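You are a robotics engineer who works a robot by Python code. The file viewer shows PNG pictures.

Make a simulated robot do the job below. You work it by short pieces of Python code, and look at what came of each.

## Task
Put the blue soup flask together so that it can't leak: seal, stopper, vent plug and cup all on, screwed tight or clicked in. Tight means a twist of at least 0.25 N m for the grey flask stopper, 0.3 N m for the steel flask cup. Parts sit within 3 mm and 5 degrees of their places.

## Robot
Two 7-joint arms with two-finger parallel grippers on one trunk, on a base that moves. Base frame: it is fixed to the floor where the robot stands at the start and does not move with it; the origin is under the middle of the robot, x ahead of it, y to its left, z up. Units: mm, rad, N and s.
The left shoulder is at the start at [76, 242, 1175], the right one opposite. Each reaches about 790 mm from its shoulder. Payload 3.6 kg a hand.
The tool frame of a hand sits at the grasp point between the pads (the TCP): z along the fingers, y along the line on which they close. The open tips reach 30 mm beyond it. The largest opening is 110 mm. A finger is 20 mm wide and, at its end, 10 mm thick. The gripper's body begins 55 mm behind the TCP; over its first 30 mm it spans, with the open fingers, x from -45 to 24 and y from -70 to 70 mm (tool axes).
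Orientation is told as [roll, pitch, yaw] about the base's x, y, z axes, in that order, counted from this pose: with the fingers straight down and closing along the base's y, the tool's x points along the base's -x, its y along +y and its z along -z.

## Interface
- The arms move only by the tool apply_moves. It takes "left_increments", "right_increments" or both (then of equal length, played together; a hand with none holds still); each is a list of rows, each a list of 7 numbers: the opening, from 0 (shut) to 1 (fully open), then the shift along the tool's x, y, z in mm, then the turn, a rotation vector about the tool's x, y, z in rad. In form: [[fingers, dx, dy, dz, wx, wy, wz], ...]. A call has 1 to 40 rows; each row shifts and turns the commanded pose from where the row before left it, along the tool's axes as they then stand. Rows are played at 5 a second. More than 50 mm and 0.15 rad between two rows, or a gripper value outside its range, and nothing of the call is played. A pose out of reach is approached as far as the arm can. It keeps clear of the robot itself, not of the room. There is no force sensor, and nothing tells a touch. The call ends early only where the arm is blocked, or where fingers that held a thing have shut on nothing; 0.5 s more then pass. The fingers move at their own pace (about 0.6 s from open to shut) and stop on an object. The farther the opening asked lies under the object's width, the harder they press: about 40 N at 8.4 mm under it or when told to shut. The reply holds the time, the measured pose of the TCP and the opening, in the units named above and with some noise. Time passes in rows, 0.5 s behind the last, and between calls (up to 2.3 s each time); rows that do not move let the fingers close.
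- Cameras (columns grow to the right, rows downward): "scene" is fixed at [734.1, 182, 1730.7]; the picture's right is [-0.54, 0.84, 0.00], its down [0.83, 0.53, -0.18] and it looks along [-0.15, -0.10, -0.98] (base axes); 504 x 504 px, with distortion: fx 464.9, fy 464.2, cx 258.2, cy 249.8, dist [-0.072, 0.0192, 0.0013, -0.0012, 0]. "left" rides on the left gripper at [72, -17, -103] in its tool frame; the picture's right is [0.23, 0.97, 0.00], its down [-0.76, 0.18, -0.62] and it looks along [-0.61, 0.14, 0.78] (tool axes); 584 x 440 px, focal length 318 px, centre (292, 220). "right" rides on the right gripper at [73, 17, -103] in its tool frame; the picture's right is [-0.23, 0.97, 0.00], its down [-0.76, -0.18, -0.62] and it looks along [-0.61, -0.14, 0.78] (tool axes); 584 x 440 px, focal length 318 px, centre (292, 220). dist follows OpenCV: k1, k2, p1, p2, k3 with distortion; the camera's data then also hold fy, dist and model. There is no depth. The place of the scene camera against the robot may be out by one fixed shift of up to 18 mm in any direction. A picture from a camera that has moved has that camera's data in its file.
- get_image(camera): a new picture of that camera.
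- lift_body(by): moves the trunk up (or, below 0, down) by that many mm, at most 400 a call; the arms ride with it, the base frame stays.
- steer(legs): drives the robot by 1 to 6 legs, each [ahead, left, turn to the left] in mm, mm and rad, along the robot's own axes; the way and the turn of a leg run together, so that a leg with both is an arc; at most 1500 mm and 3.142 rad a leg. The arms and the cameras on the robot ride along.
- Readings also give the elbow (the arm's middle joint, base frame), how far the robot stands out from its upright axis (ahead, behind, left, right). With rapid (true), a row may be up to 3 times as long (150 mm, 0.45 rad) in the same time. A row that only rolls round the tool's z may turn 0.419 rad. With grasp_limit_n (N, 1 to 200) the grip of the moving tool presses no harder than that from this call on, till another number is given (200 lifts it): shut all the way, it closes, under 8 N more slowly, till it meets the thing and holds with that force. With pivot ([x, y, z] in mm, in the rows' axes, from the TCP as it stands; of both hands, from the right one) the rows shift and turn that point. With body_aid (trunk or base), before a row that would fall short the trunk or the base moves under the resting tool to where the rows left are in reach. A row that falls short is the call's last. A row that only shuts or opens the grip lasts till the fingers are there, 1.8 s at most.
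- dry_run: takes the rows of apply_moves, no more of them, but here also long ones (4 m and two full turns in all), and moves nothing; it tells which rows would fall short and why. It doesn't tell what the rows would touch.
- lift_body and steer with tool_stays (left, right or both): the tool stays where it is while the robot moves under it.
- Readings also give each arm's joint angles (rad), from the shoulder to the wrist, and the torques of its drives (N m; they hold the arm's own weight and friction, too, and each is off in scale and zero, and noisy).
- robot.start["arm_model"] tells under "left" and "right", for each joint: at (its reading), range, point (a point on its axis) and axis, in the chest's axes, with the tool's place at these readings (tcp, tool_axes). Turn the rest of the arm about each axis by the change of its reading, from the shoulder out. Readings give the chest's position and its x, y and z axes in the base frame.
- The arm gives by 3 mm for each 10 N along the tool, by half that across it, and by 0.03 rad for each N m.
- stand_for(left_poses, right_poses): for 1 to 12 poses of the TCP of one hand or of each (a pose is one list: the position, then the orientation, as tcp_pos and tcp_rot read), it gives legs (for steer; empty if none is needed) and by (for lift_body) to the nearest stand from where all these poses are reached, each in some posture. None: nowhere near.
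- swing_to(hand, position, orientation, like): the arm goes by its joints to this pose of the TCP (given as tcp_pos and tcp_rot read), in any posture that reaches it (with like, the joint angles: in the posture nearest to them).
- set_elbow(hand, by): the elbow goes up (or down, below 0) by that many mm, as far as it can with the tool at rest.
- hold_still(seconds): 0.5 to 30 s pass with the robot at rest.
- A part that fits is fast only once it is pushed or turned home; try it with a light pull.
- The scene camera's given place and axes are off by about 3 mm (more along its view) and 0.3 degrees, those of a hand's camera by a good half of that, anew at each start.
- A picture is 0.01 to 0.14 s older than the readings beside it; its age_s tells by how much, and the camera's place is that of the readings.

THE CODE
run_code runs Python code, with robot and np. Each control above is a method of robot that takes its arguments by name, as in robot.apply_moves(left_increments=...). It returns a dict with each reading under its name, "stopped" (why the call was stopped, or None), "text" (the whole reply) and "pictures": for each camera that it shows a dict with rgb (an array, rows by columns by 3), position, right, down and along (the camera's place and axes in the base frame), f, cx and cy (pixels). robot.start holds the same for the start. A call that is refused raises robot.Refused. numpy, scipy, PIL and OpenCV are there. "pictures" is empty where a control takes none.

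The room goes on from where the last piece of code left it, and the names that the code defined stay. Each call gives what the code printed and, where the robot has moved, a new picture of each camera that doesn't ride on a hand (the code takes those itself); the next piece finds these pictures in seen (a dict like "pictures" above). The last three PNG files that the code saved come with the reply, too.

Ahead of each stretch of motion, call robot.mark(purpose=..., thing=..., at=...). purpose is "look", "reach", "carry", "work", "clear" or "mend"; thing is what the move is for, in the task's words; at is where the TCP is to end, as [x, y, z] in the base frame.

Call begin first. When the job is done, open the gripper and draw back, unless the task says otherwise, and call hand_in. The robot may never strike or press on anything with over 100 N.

Request:
begin()

```text
The code runs in /workdir/runs/start0.
t: 0.0
left_tcp_pos: [601.1, 241.6, 1020.9]
left_tcp_rot: [-0.001, 0.001, 0.0]
left_width: 109.9
left_joint angles: [1.368, -0.41, 0.719, 1.216, 0.923, 2.829, 1.37]
left_joint torques: [22.53, -1.14, -7.12, 3.77, 0.18, 0.09, 0.05]
left_elbow: [359.6, 135.2, 1091.7]
right_tcp_pos: [405.1, -68.0, 1079.8]
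right_tcp_rot: [0.0, 0.002, 0.0]
right_width: 110.0
right_joint angles: [2.135, 0.452, -1.714, 1.957, -1.768, 1.778, -2.234]
right_joint torques: [9.74, 1.66, 10.29, -1.05, 0.03, 0.07, -0.07]
right_elbow: [348.4, -351.4, 1289.5]
trunk travel left (down, up): [-291.0, 472.0]
robot x, y, heading: [3.0, -0.3, -0.001]
stands out: [652.0, 270.0, 312.0, 413.0]
chest position: [56.5, -0.4, 1177.5]
chest axes: [[0.9878, 0.0, -0.1559], [0.0, 1.0, 0.0], [0.1559, 0.0, 0.9878]]
at 0 s; pictures: scene
```

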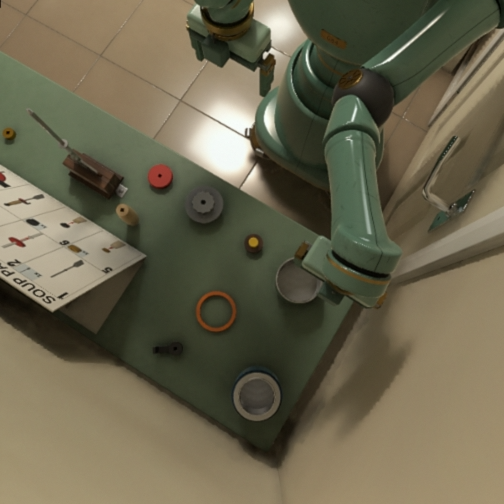

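```python
from PIL import Image
import cv2, json
print({k:v for k,v in robot.start.items() if k not in('pictures','text')})
sc=robot.start['pictures']['scene']
print({k:v for k,v in sc.items() if k!='rgb'})
def save(p,name,s=2,box=None):
    im=Image.fromarray(p['rgb'])
    if box: im=im.crop(box)
    im=im.resize((int(im.width*s),int(im.height*s)),Image.LANCZOS); im.save(name)
save(sc,'sc.png',3,(0,100,400,480))
L=robot.get_image(camera='left')['pictures']['left'];R=robot.get_image(camera='right')['pictures']['right']
print({k:v for k,v in L.items() if k!='rgb'});print({k:v for k,v in R.items() if k!='rgb'})
save(L,'l.png');save(R,'r.png')
```

```text
{'stopped': None, 't': 0.0, 'left_tcp_pos': [601.1, 241.6, 1020.9], 'left_tcp_rot': [-0.001, 0.001, 0.0], 'left_width': 109.9, 'left_joint angles': [1.368, -0.41, 0.719, 1.216, 0.923, 2.829, 1.37], 'left_joint torques': [22.53, -1.14, -7.12, 3.77, 0.18, 0.09, 0.05], 'left_elbow': [359.6, 135.2, 1091.7], 'right_tcp_pos': [405.1, -68.0, 1079.8], 'right_tcp_rot': [0.0, 0.002, 0.0], 'right_width': 110.0, 'right_joint angles': [2.135, 0.452, -1.714, 1.957, -1.768, 1.778, -2.234], 'right_joint torques': [9.74, 1.66, 10.29, -1.05, 0.03, 0.07, -0.07], 'right_elbow': [348.4, -351.4, 1289.5], 'trunk travel left (down, up)': [-291.0, 472.0], 'robot x, y, heading': [3.0, -0.3, -0.001], 'stands out': [652.0, 270.0, 312.0, 413.0], 'chest position': [56.5, -0.4, 1177.5], 'chest axes': [[0.9878, 0.0, -0.1559], [0.0, 1.0, 0.0], [0.1559, 0.0, 0.9878]], 'arm_model': {'left': {'at': [1.36921, -0.40998, 0.71942, 1.21719, 0.92258, 2.82953, 1.36956], 'range': [[-1.15192, 2.96706], [-0.40143, 2.56563], [-2.56563, 2.56563], [0.03491, 2.51327], [-2.86234, 2.86234], [-2.86234, 2.86234], [-3.00197, 3.00197]], 'point': [[19.2, 173.7, 0.2], [19.2, 241.7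, 0.2], [103.4, 204.4, -17.0], [311.5, 135.0, -37.0], [395.9, 157.5, 4.4], [531.7, 241.6, 117.8], [540.3, 241.6, 63.5]], 'axis': [[0.0, -1.0, 0.0], [0.1997, 0.0, 0.9799], [-0.8987, 0.3986, 0.1831], [-0.1622, -0.6899, 0.7056], [-0.6935, -0.429, -0.5788], [-0.9162, -0.1726, 0.3616], [-0.1561, 0.0, 0.9877]], 'slides': [False, False, False, False, False, False, False], 'tcp': [561.4, 241.6, -69.9], 'tool_axes': [[-0.9877, 0.0005, -0.1561], [0.0005, 1.0, 0.0001], [0.1561, 0.0, -0.9877]]}, 'right': {'at': [2.13454, 0.45239, -1.71322, 1.95651, -1.76767, 1.77814, -2.23385], 'range': [[-1.15192, 2.96706], [-0.40143, 2.56563], [-2.56563, 2.56563], [0.03491, 2.51327], [-2.86234, 2.86234], [-2.86234, 2.86234], [-3.00197, 3.00197]], 'point': [[19.2, -173.7, 0.2], [19.2, -241.7, 0.2], [90.4, -282.6, 45.2], [269.2, -352.1, 153.5], [305.9, -263.0, 160.6], [330.1, -69.2, 145.4], [338.6, -69.2, 91.0]], 'axis': [[0.0, -1.0, 0.0], [0.5349, 0.0, -0.8449], [0.7599, -0.4371, 0.4811], [-0.477, 0.1277, 0.8696], [0.1232, 0.9893, -0.0777], [-0.5966, 0.5327, -0.6003], [0.1555, -0.0001, -0.9878]], 'slides': [False, False, False, False, False, False, False], 'tcp': [359.6, -69.2, -42.3], 'tool_axes': [[-0.9878, -0.0004, -0.1555], [-0.0004, 1.0, -0.0002], [0.1555, -0.0001, -0.9878]]}}}
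{'position': array([ 734.1,  182. , 1730.7]), 'right': array([-0.5399,  0.8418,  0.    ]), 'down': array([ 0.8285,  0.5314, -0.1765]), 'along': array([-0.1486, -0.0953, -0.9843]), 'f': 464.9, 'cx': 258.2, 'cy': 249.8, 'fy': 464.2, 'dist': array([-0.072 ,  0.0192,  0.0013, -0.0012,  0.    ]), 'model': 'radial', 'age_s': 0.053}
{'position': array([ 527.6,  223.6, 1125.6]), 'right': array([-2.268e-01,  9.740e-01, -5.000e-04]), 'down': array([0.7613, 0.1776, 0.6236]), 'along': array([ 0.6075,  0.1411, -0.7818]), 'f': 317.9, 'cx': 292.0, 'cy': 220.0, 'age_s': 0.029}
{'position': array([ 333. ,  -52. , 1181.8]), 'right': array([ 2.271e-01,  9.738e-01, -5.000e-04]), 'down': array([ 0.7628, -0.1775,  0.6217]), 'along': array([ 0.6054, -0.1416, -0.7833]), 'f': 317.9, 'cx': 292.0, 'cy': 220.0, 'age_s': 0.023}
at 0 s; pictures: sc.png, l.png, r.png
```

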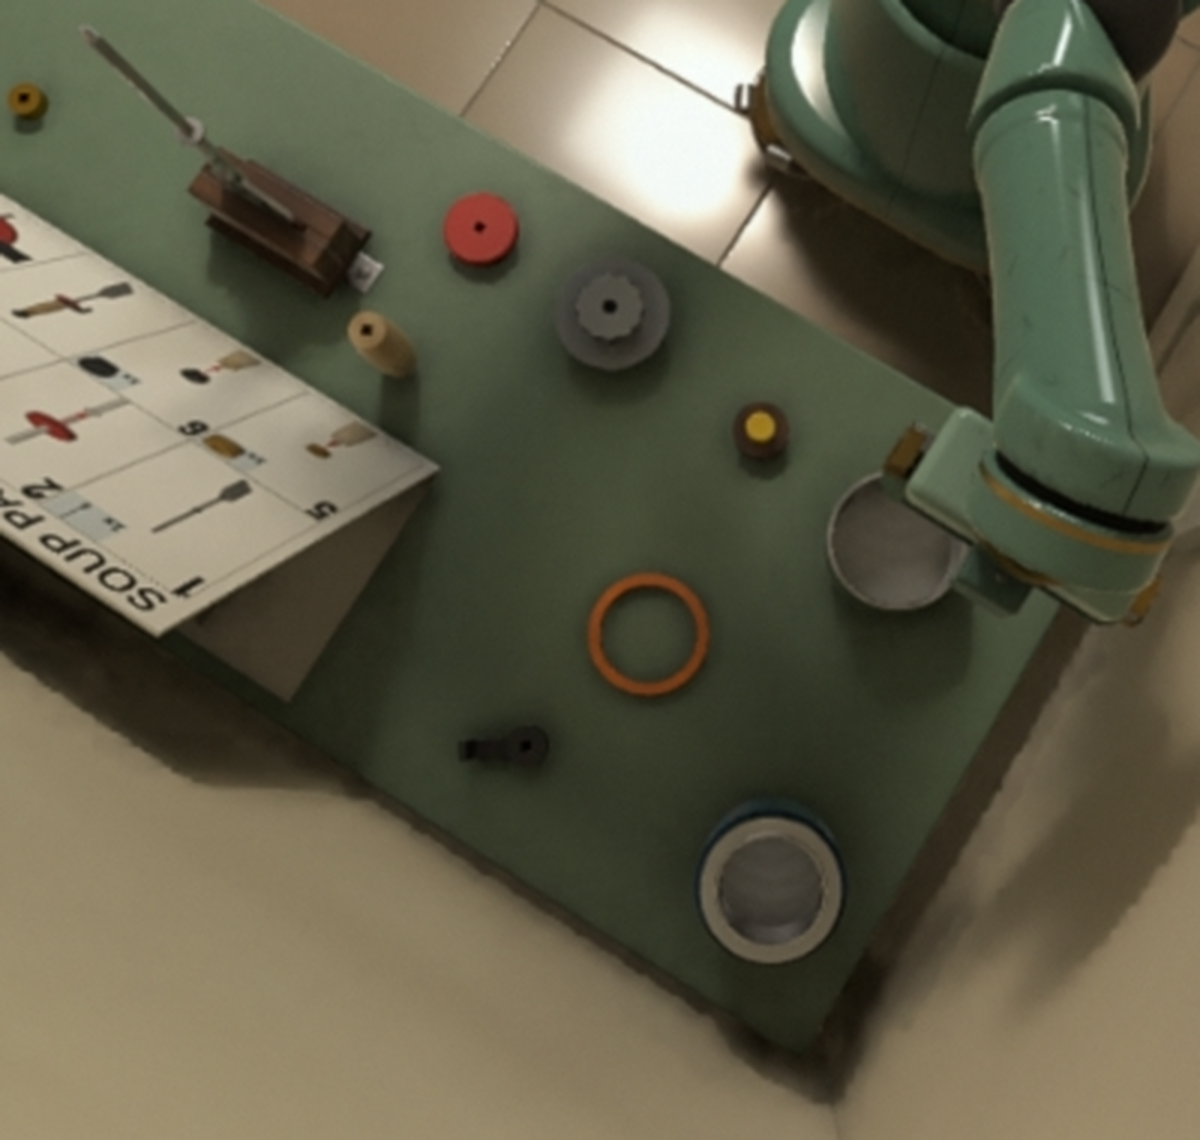

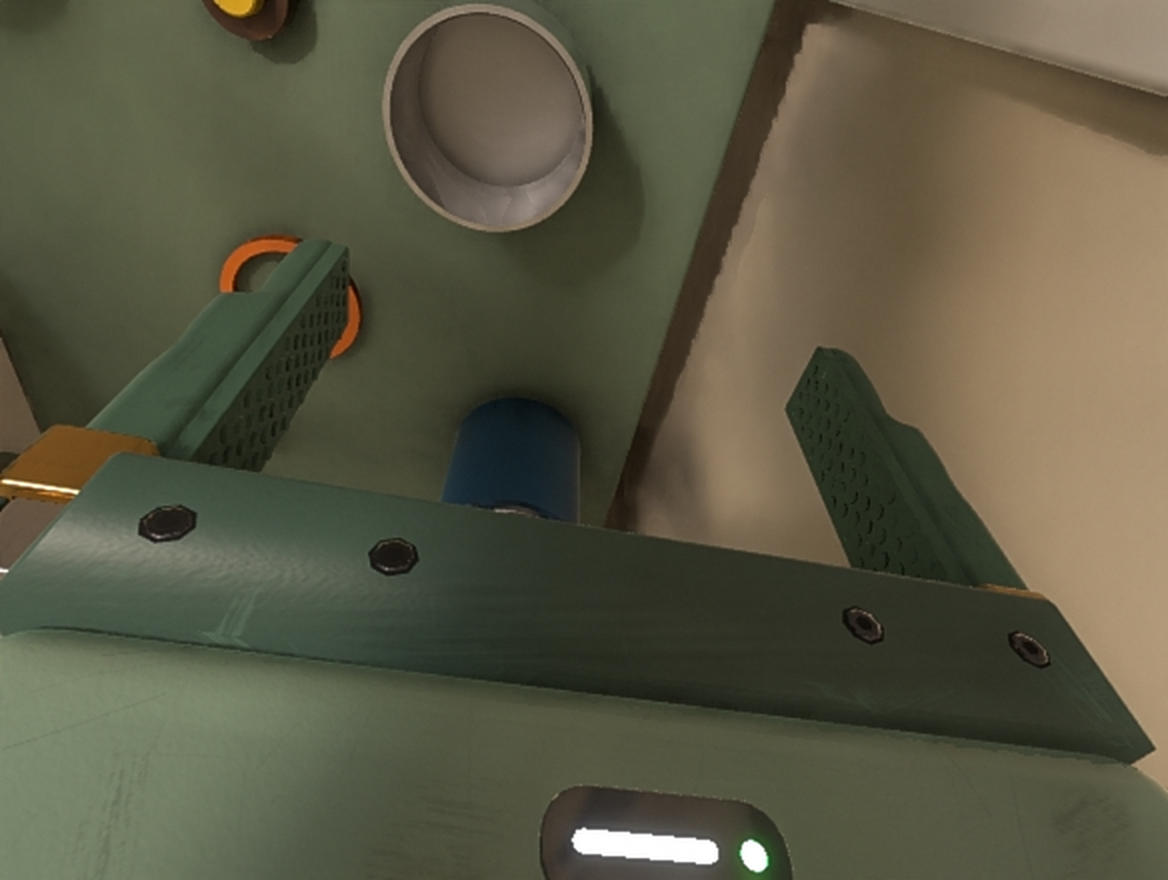

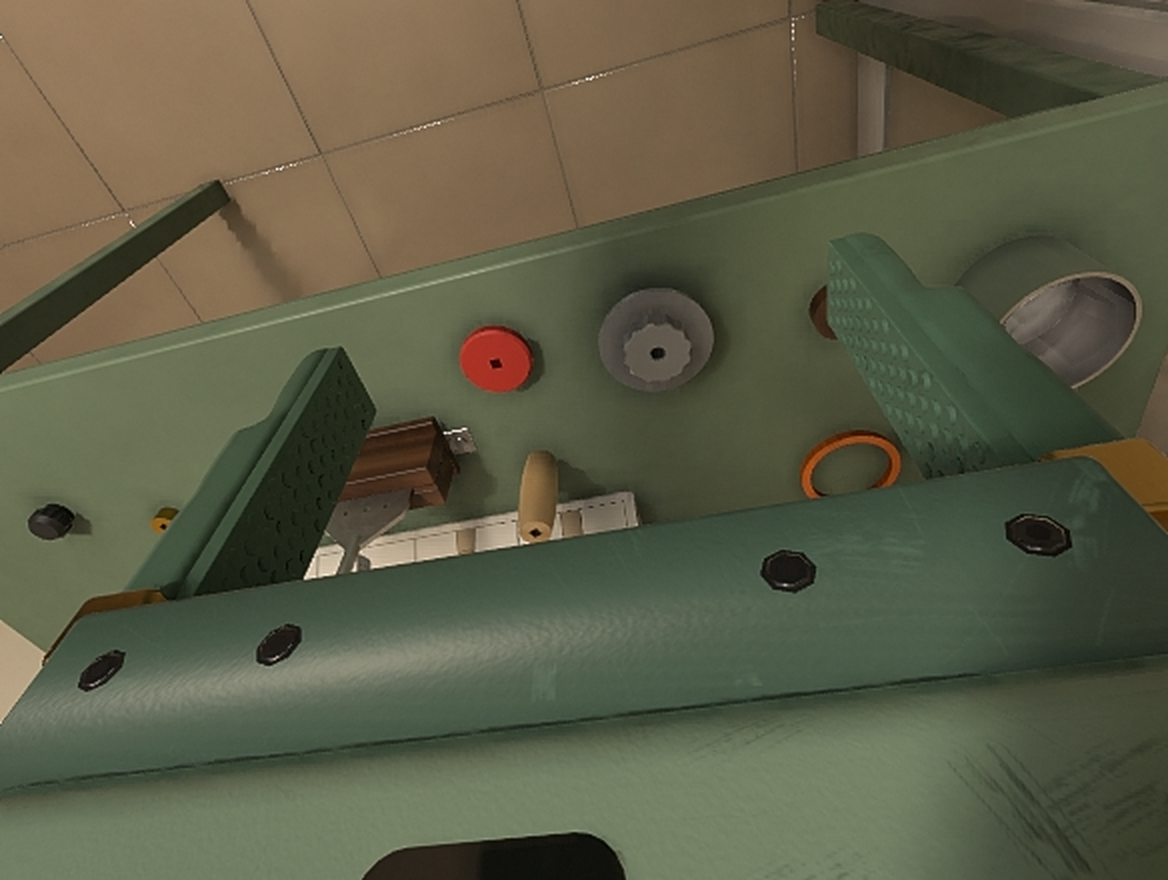

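```python
def grab(cam,n=4):
    ps=[robot.get_image(camera=cam)['pictures'][cam] for _ in range(n)]
    p=dict(ps[0]); p['rgb']=np.mean([q['rgb'] for q in ps],0).round().astype(np.uint8)
    for k in('position','right','down','along'): p[k]=np.mean([q[k] for q in ps],0)
    return p
def KD(p):
    return np.array([[p['f'],0,p['cx']],[0,p.get('fy',p['f']),p['cy']],[0,0,1.]]),np.array(p.get('dist',np.zeros(5)),float)
def RC(p): return np.array([p['right'],p['down'],p['along']],float)
def ray(p,uv):
    K,D=KD(p); n=cv2.undistortPoints(np.array([[uv]],float),K,D)[0,0]
    d=RC(p).T@np.array([n[0],n[1],1]); return np.array(p['position'],float),d/np.linalg.norm(d)
def proj(p,X):
    K,D=KD(p); X=np.atleast_2d(X).astype(float); c=(X-p['position'])@RC(p).T
    return cv2.projectPoints(c,np.zeros(3),np.zeros(3),K,D)[0][:,0]
def onz(p,uv,z):
    o,d=ray(p,uv); return o+d*(z-o[2])/d[2]
def tri(*a):
    A=np.zeros((3,3));b=np.zeros(3);rs=[ray(p,uv) for p,uv in a]
    for o,d in rs:
        M=np.eye(3)-np.outer(d,d);A+=M;b+=M@o
    X=np.linalg.solve(A,b);return X.round(1),[round(float(np.linalg.norm(np.cross(X-o,d))),1) for o,d in rs]
S0=grab('scene',8);L0=grab('left');R0=grab('right')
def zoom(p,box,s,name=None,gamma=0.75,pts=None):
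    a=(255*(p['rgb']/255.)**gamma).astype(np.uint8)
    x0,y0,x1,y1=box
    im=np.array(Image.fromarray(a).crop(box).resize((int((x1-x0)*s),int((y1-y0)*s)),Image.BICUBIC))
    if pts is not None:
        for u,v in pts: cv2.circle(im,(int(round((u+.5-x0)*s-.5)),int(round((v+.5-y0)*s-.5))),1,(255,0,255),-1)
    if name: Image.fromarray(im).save(name)
    return im
zoom(S0,(170,170,340,340),6,'a.png');zoom(S0,(215,355,300,440),10,'b.png');zoom(R0,(280,100,584,270),4,'c.png')
print('stopper hole',tri((S0,(203,202)),(R0,(328.3,176.5))))
print('red hole',tri((S0,(159.5,175.5)),(R0,(247.5,181.5))))
print('ring',tri((S0,(215.7,311.2)),(R0,(425,233)),(L0,(145,149.5))))
print('cup',tri((S0,(298.7,279.5)),(R0,(533,166)),(L0,(244,59))))
print('plug',tri((S0,(253,242)),(L0,(119,-2))))
```

```text
stopper hole (array([568.8, -57.5, 795.2]), [2.9, 2.9])
red hole (array([ 565.9, -178.4,  767.6]), [2.6, 2.6])
ring (array([741.9,  87.2, 761.8]), [3.9, 5.2, 1.4])
cup (array([599.4, 197.4, 820.4]), [6.0, 6.0, 0.7])
plug (array([583.4,  73.2, 773.9]), [2.7, 2.7])
at 0 s; pictures: a.png, b.png, c.png
```

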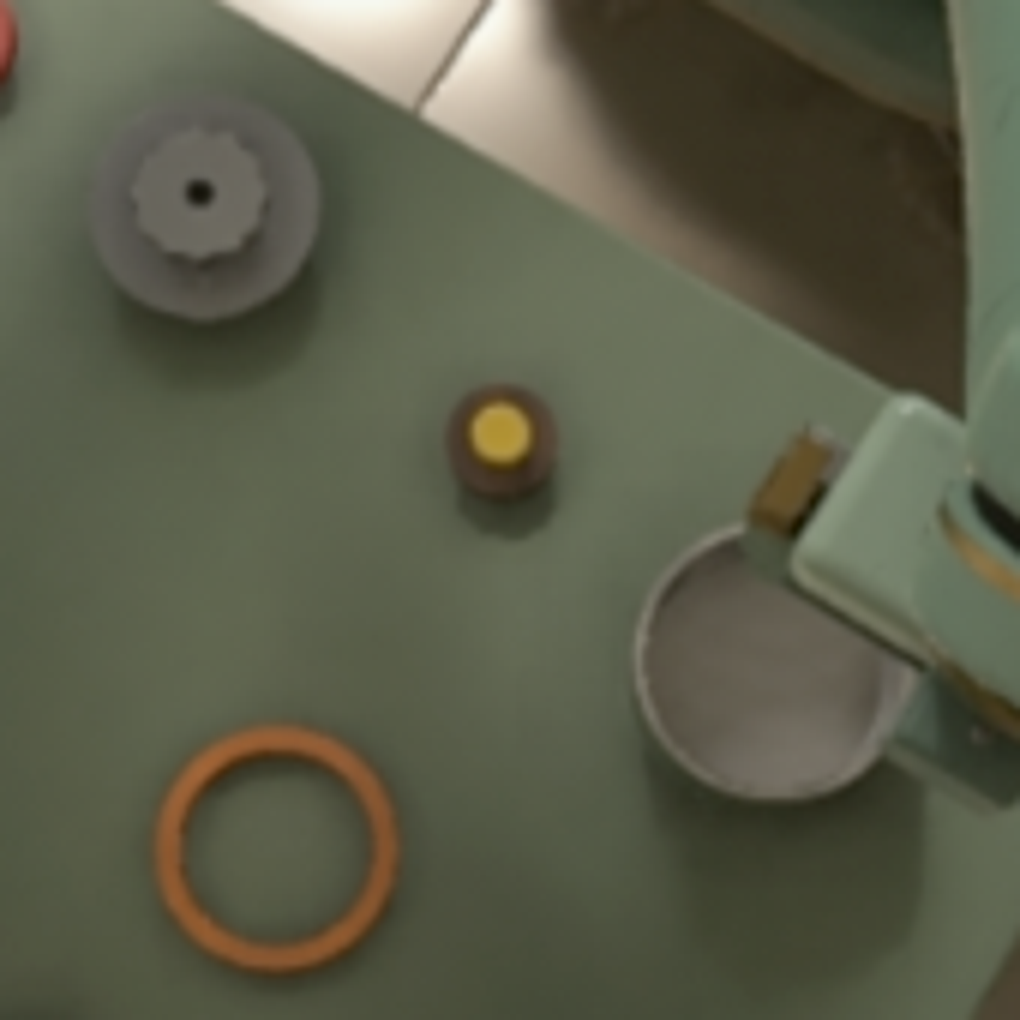

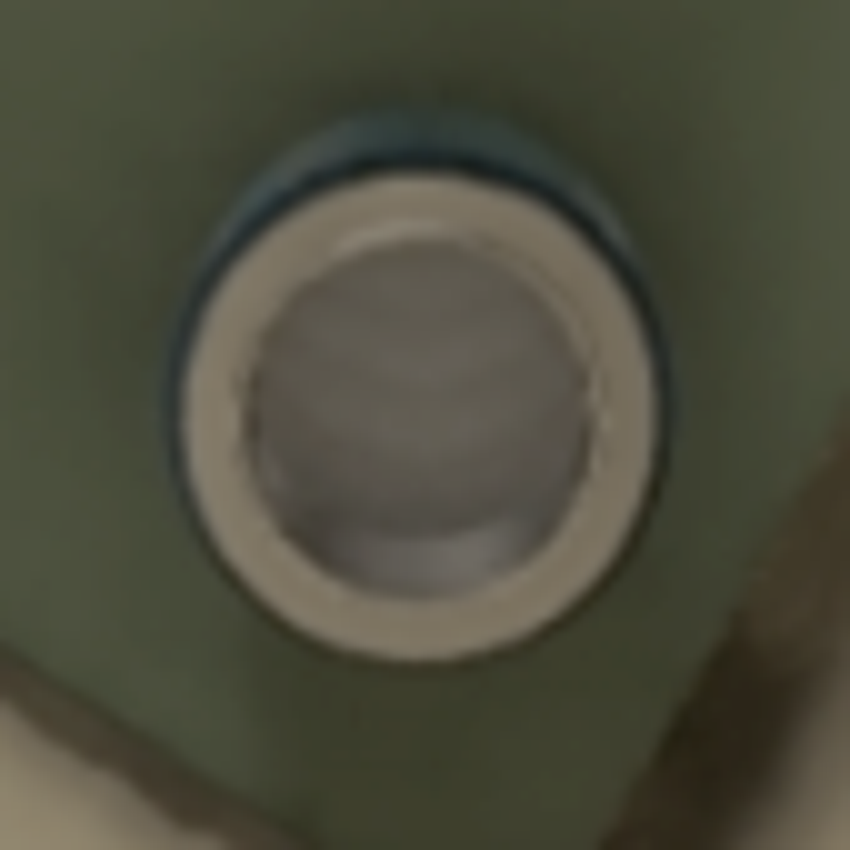

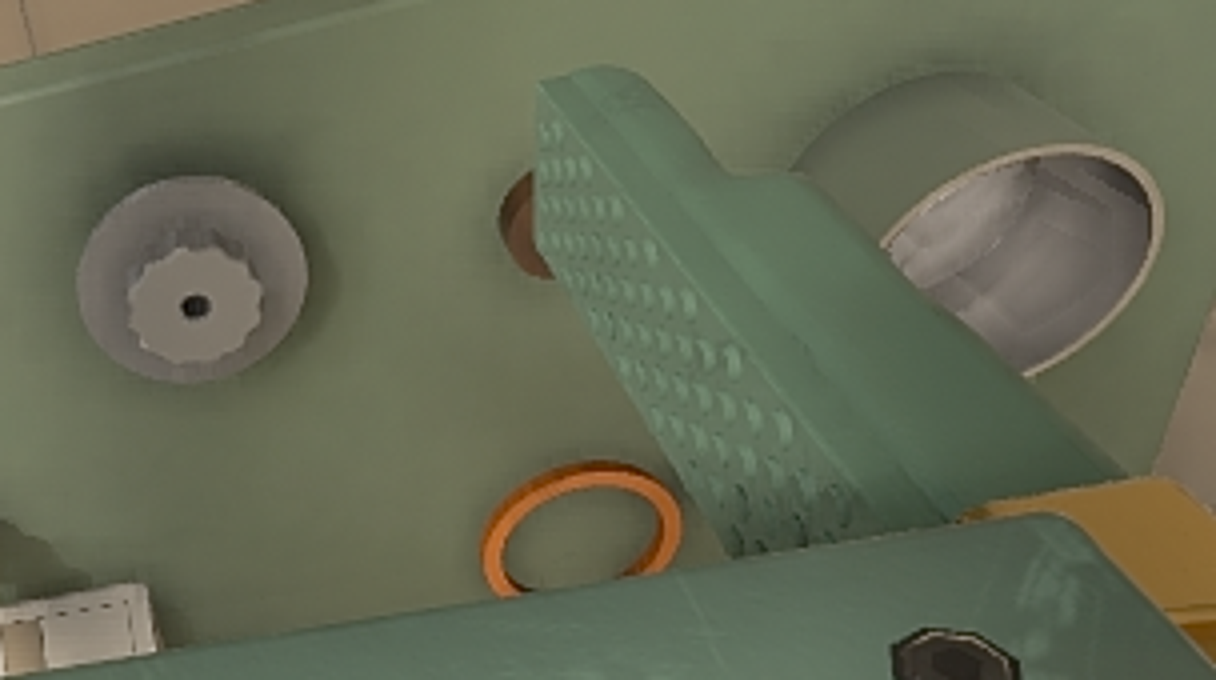

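```python
from scipy.ndimage import map_coordinates, gaussian_filter
from scipy.optimize import least_squares
from scipy.spatial.transform import Rotation as Rot
def circ(c,r,n=72,a0=0,a1=2*np.pi):
    t=np.linspace(a0,a1,n,endpoint=False);return np.array(c)+np.c_[r*np.cos(t),r*np.sin(t),0*t]
for z in(755,850,880,900):
    c=onz(S0,(256.6,396.2),z);print(z,c,np.linalg.norm(onz(S0,(233,396.2),z)-onz(S0,(280.2,396.2),z)),np.linalg.norm(onz(S0,(230.7,396.2),z)-onz(S0,(282.5,396.2),z)),np.linalg.norm(onz(S0,(239.5,396.2),z)-onz(S0,(273.5,396.2),z)))
def dia(p,a,b,z): return np.linalg.norm(onz(p,a,z)-onz(p,b,z)).round(1)
print('ring',dia(S0,(195.5,311),(236,311),760),dia(S0,(199.7,311),(231.5,311),760))
print('stopper',dia(S0,(184.5,204),(223,204),775),dia(S0,(192,202),(214,202),795))
print('plug',dia(S0,(248,242),(258,242),780),dia(S0,(244,242),(262.5,242),765))
print('cup',dia(L0,(191,59),(296,59),820))
print('table corner',onz(S0,(269,450),755),onz(S0,(353,303),755),onz(S0,(88,101),755),onz(S0,(310,230),755))
print('card',onz(S0,(96,333),755),onz(S0,(145,256),755),onz(S0,(52,311),950),'black',onz(S0,(175,348),770),'handle',onz(S0,(122,210),840))
zoom(L0,(200,170,330,280),8,'a.png');zoom(L0,(80,0,320,190),5,'b.png');zoom(S0,(0,0,504,504),2.3,'c.png')
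```

```text
755 [842.91988828 248.08475675 755.        ] 95.8403276690337 105.18439378721293 69.0317289612733
850 [832.32453173 241.65034875 850.        ] 86.50873893421954 94.94301077011208 62.31038607788599
880 [828.97862966 239.61843043 880.        ] 83.56192143901507 91.70888981734346 60.187856746290024
900 [826.74802828 238.26381822 900.        ] 81.59737644221204 89.55280918216434 58.77283719189275
ring 84.1 66.0
stopper 82.1 46.0
plug 20.8 39.2
cup 92.0
table corner [917.98318035 325.88855663 755.        ] [574.91407727 316.25725952 755.        ] [ 504.49082679 -430.48307308  755.        ] [490.11014903 157.95910225 755.        ]
card [ 917.69512687 -101.8223465   755.        ] [ 728.50474232 -108.61273573  755.        ] [ 892.48820461 -129.9262581   950.        ] black [851.0406187   56.30994281 770.        ] handle [ 677.95128833 -175.78125792  840.        ]
at 0 s; pictures: a.png, b.png, c.png
```

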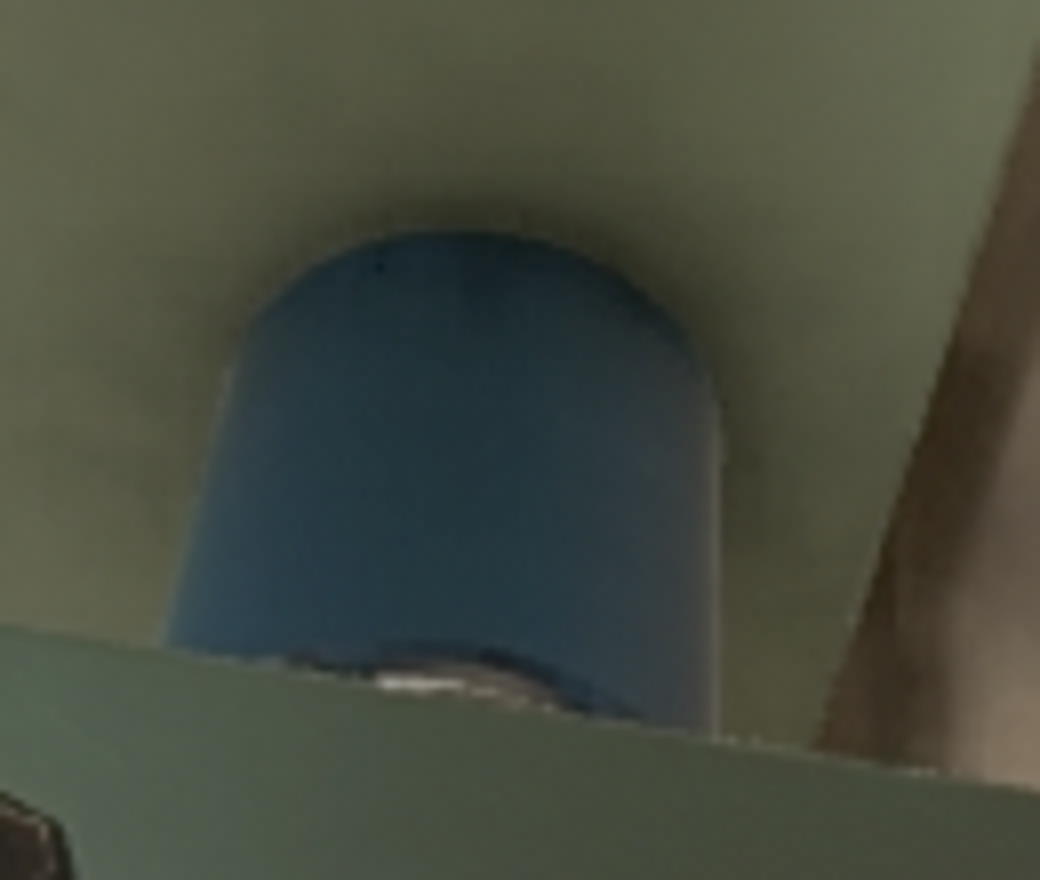

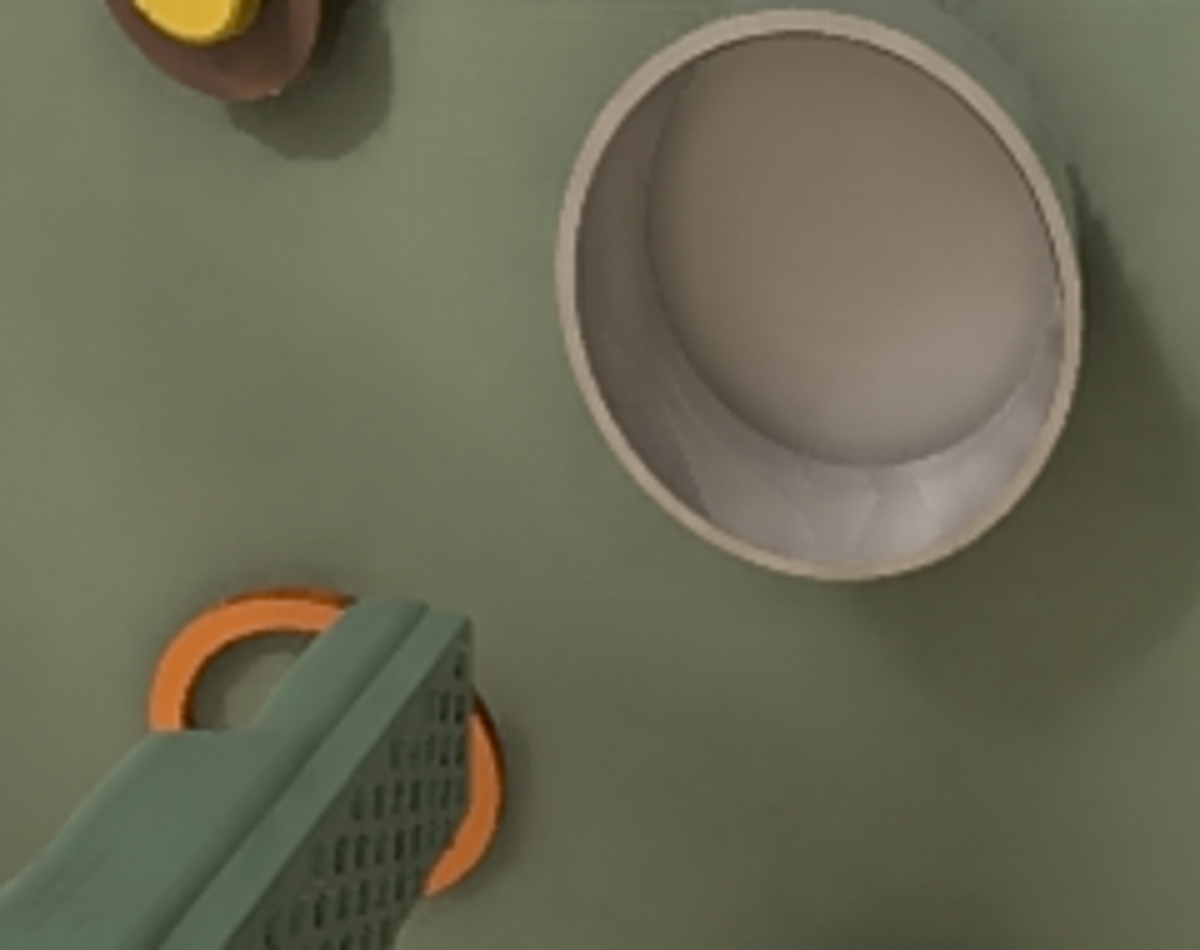

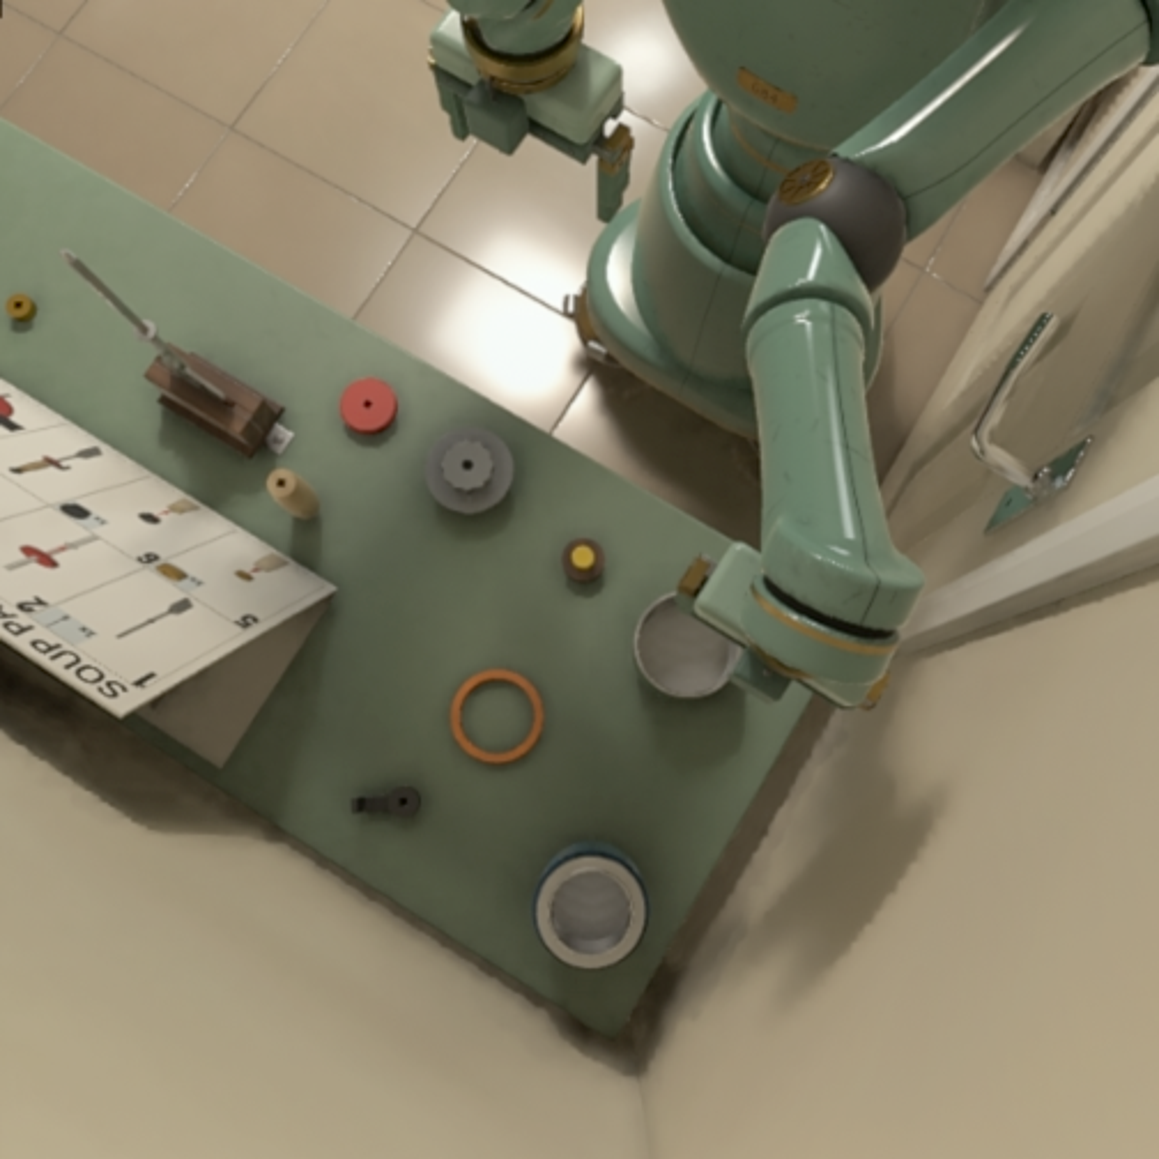

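```python
print('floor corner',onz(S0,(277,467),0),'left wall foot',onz(S0,(362,310),0),onz(S0,(385,210),0),onz(L0,(403,14),0),onz(L0,(315,262),0))
print('paddle foot',onz(S0,(91,172),805),[ (z,onz(S0,(28,111),z).round()) for z in (950,1000,1050)])
print('door handle',[(z,onz(S0,(424,192),z).round(),onz(S0,(456,137),z).round(),onz(S0,(452,213),z).round()) for z in (900,1000,1050)])
print('card top',[(z,onz(S0,(52,311),z).round()) for z in (900,950,1000)],'card low',tri((S0,(145,256)),(R0,(316,246))))
print('table edge',onz(R0,(0,190),755),onz(R0,(584,42),755),'leg foot',onz(R0,(410,8),0),onz(R0,(112,95),0))
print('base front',[onz(S0,uv,z).round() for uv,z in (((254,125),200),((262,150),200),((290,172),200),((325,188),200))])
R0M=np.diag([-1.,1,-1])
def rpy2R(r): return Rot.from_euler('xyz',r).as_matrix()@R0M
def R2rpy(R): return Rot.from_matrix(R@R0M).as_euler('xyz')
AM=robot.start['arm_model']
def fk(h,q,chest):
    m=AM[h];R=np.eye(3);t=np.zeros(3);pts=[]
    for i in range(7):
        a=np.array(m['axis'][i]);a=a/np.linalg.norm(a);p=np.array(m['point'][i])
        pts.append(R@p+t)
        Ri=Rot.from_rotvec(a*(q[i]-m['at'][i])).as_matrix()
        t=R@(p-Ri@p)+t;R=R@Ri
    cp,cR=chest
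    return cR@(R@np.array(m['tcp'])+t)+cp, cR@R@np.array(m['tool_axes']).T, np.array(pts)@cR.T+cp
def chest_of(r): return np.array(r['chest position']),np.array(r['chest axes']).T
st=robot.start
for h in('left','right'):
    p,R,pts=fk(h,st[h+'_joint angles'],chest_of(st));print(p.round(1),R.round(3),pts.round())
def sideR(head,tilt,roll=0):
    z=np.array([np.cos(head)*np.cos(tilt),np.sin(head)*np.cos(tilt),-np.sin(tilt)])
    x=np.array([np.cos(head)*np.sin(tilt),np.sin(head)*np.sin(tilt),np.cos(tilt)])
    return np.c_[x,np.cross(z,x),z]@Rot.from_rotvec([0,0,roll]).as_matrix()
def downR(yaw): return rpy2R([0,0,yaw])
def P(p,R): return [float(v) for v in list(p)+list(R2rpy(R))]
lp=[P([812,248,830],sideR(-.45,.15)),P([585,204,803],sideR(-.45,.2))]
rp=[P([829,240,905],downR(.6)),P([829,240,1000],downR(.6)),P([742,87,786],downR(.6)),P([569,-57,805],downR(.6)),P([583,73,795],downR(.6))]
print(robot.stand_for(left_poses=lp,right_poses=rp)['text'])
print(robot.stand_for(right_poses=rp)['text'])
print(robot.stand_for(left_poses=rp)['text'])
```

```text
floor corner [1094.00257725  492.36968075    0.        ] left wall foot [455.95588374 461.83850328   0.        ] [ 75.94315977 342.7544165    0.        ] [560.80112827 571.03793419   0.        ] [1640.68592117  601.83081529    0.        ]
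paddle foot [ 643.92403045 -294.52412934  805.        ] [(950, array([ 626., -392.,  950.])), (1000, array([ 633., -355., 1000.])), (1050, array([ 640., -319., 1050.]))]
door handle [(900, array([347., 304., 900.]), array([215., 304., 900.]), array([354., 369., 900.])), (1000, array([ 394.,  289., 1000.]), array([ 277.,  289., 1000.]), array([ 400.,  346., 1000.])), (1050, array([ 417.,  282., 1050.]), array([ 308.,  282., 1050.]), array([ 423.,  335., 1050.]))]
card top [(900, array([ 903., -150.,  900.])), (950, array([ 892., -130.,  950.])), (1000, array([ 882., -110., 1000.]))] card low (array([ 727.9, -103. ,  761.3]), [3.7, 3.7])
table edge [ 497.74201915 -568.97809269  755.        ] [478.88628556 269.36349558 755.        ] leg foot [511.54308408 281.63463323   0.        ] [ 536.44213361 -768.79021006    0.        ]
base front [array([ 133., -221.,  200.]), array([ 197., -147.,  200.]), array([213., -21., 200.]), array([197., 110., 200.])]
[ 600.   241.  1020.2] [[-1.     0.002 -0.002]
 [ 0.002  1.     0.001]
 [ 0.002  0.001 -1.   ]] [[  75.  173. 1175.]
 [  75.  241. 1175.]
 [ 156.  204. 1144.]
 [ 358.  135. 1092.]
 [ 448.  157. 1120.]
 [ 600.  241. 1210.]
 [ 600.  241. 1155.]]
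[ 405.   -69.6 1079.5] [[-1.    -0.001  0.   ]
 [-0.001  1.    -0.001]
 [-0.    -0.001 -1.   ]] [[  75. -174. 1175.]
 [  75. -242. 1175.]
 [ 153. -283. 1208.]
 [ 346. -352. 1287.]
 [ 384. -263. 1288.]
 [ 405.  -69. 1270.]
 [ 405.  -70. 1214.]]
legs: None
by: None
legs: [[150.0, 75.0, 0.0], [0.0, 0.0, 1.047]]
by: 0.0
legs: [[300.0, 0.0, 0.0]]
by: 0.0
at 0 s; pictures: scene
```

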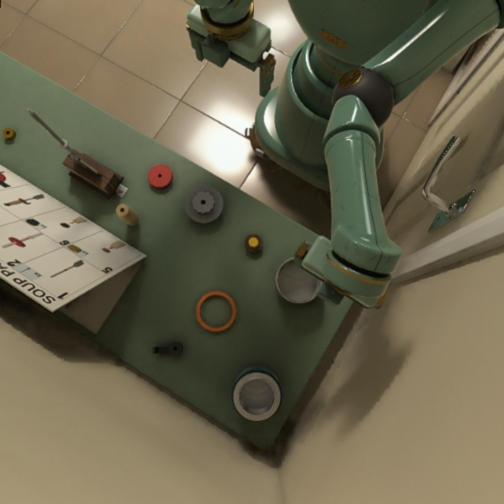

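```python
zoom(S0,(340,60,504,330),4,'a.png');zoom(R0,(380,0,584,110),6,'b.png',0.6);zoom(L0,(360,0,584,120),5,'c.png')
for uv in[(429,35),(429,70),(443,35),(443,70)]: print(uv,onz(R0,uv,0).round(),onz(R0,uv,80).round())
```

```text
(429, 35) [601. 342.   0.] [583. 315.  80.]
(429, 70) [710. 345.   0.] [684. 318.  80.]
(443, 35) [611. 386.   0.] [592. 356.  80.]
(443, 70) [721. 392.   0.] [695. 362.  80.]
at 0 s; pictures: a.png, b.png, c.png
```

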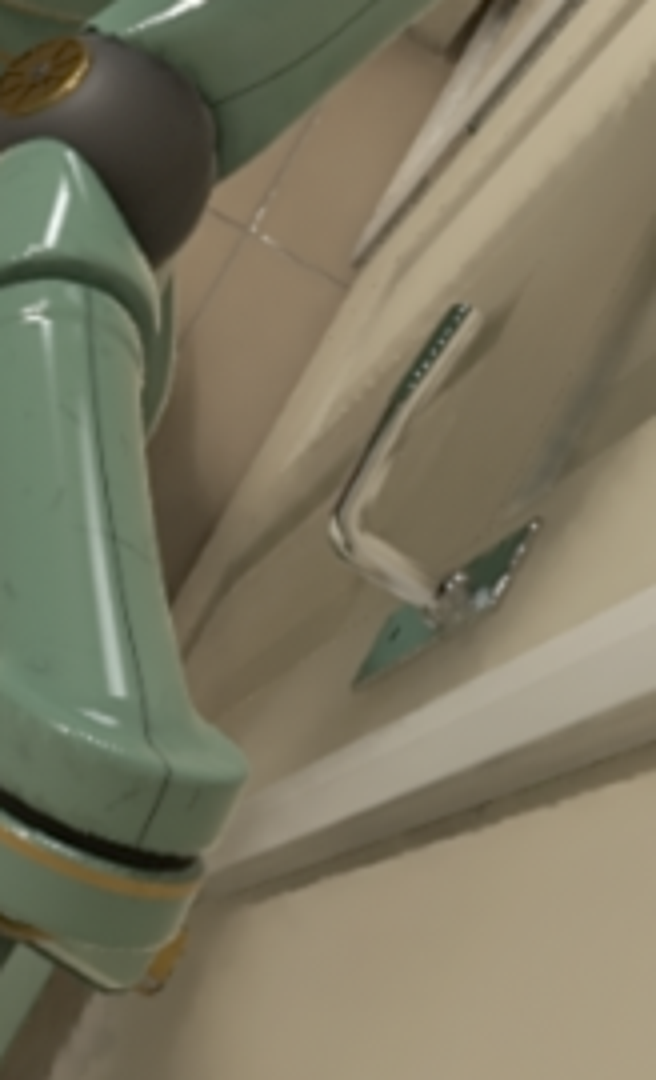

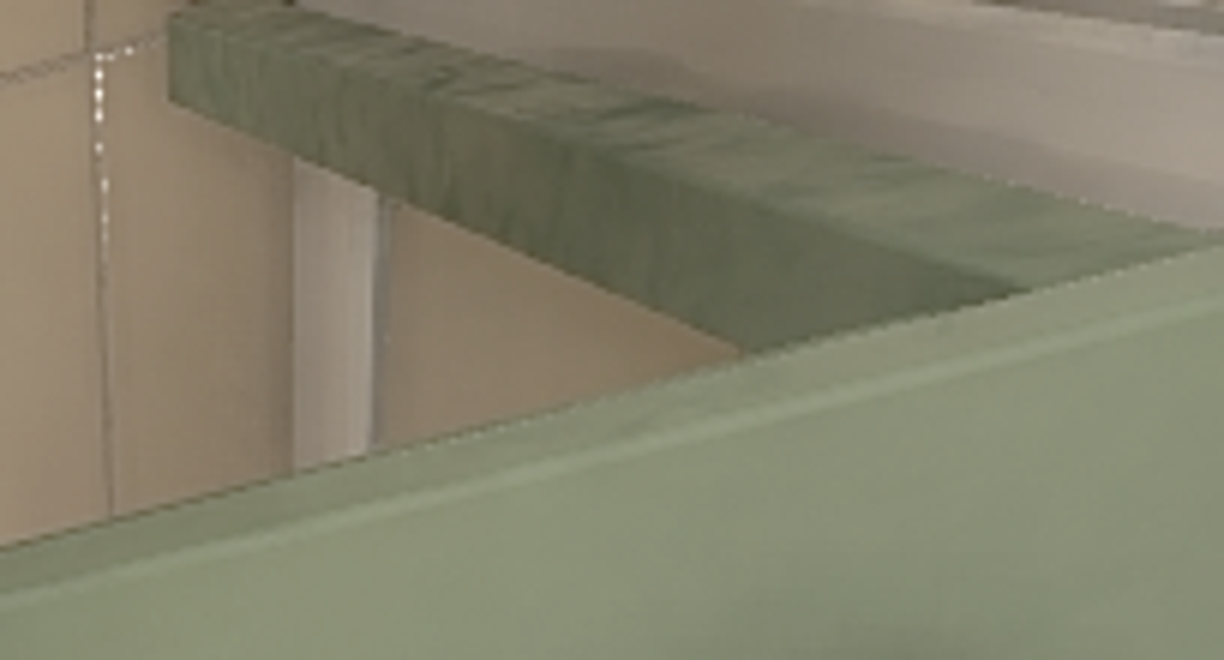

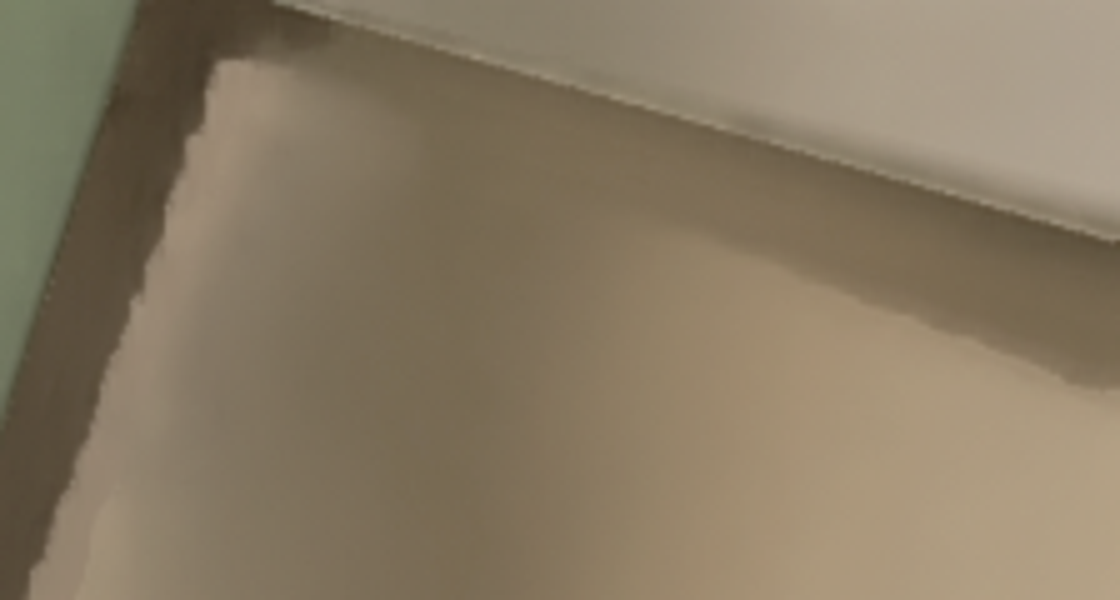

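```python
r=robot.dry_run(right_increments=[[1,-50,0,50,0,0,0]]*3);print(r)
r=robot.dry_run(left_increments=[[1,0,-50,30,0,0,0]]*3);print(r['text'])
print([m for m in dir(robot) if not m.startswith('_')])
zoom(S0,(175,0,295,110),8,'a.png');zoom(S0,(280,200,410,320),8,'b.png');zoom(S0,(0,90,160,250),6,'c.png')
```

```text
{'stopped': None, 'text': 'every row is in reach', 'every row is in reach': '', 'pictures': {}}
left hand would fall short: row 1, 2 (row 1: joint 2, 6 at its end (1 is at the shoulder); short by 39.0 mm and 0.0 rad; another posture of the arm reaches the last pose; with body_aid the robot looks for a place from which the rows are in reach)
['Refused', 'start']
at 0 s; pictures: scene, a.png, b.png, c.png
```

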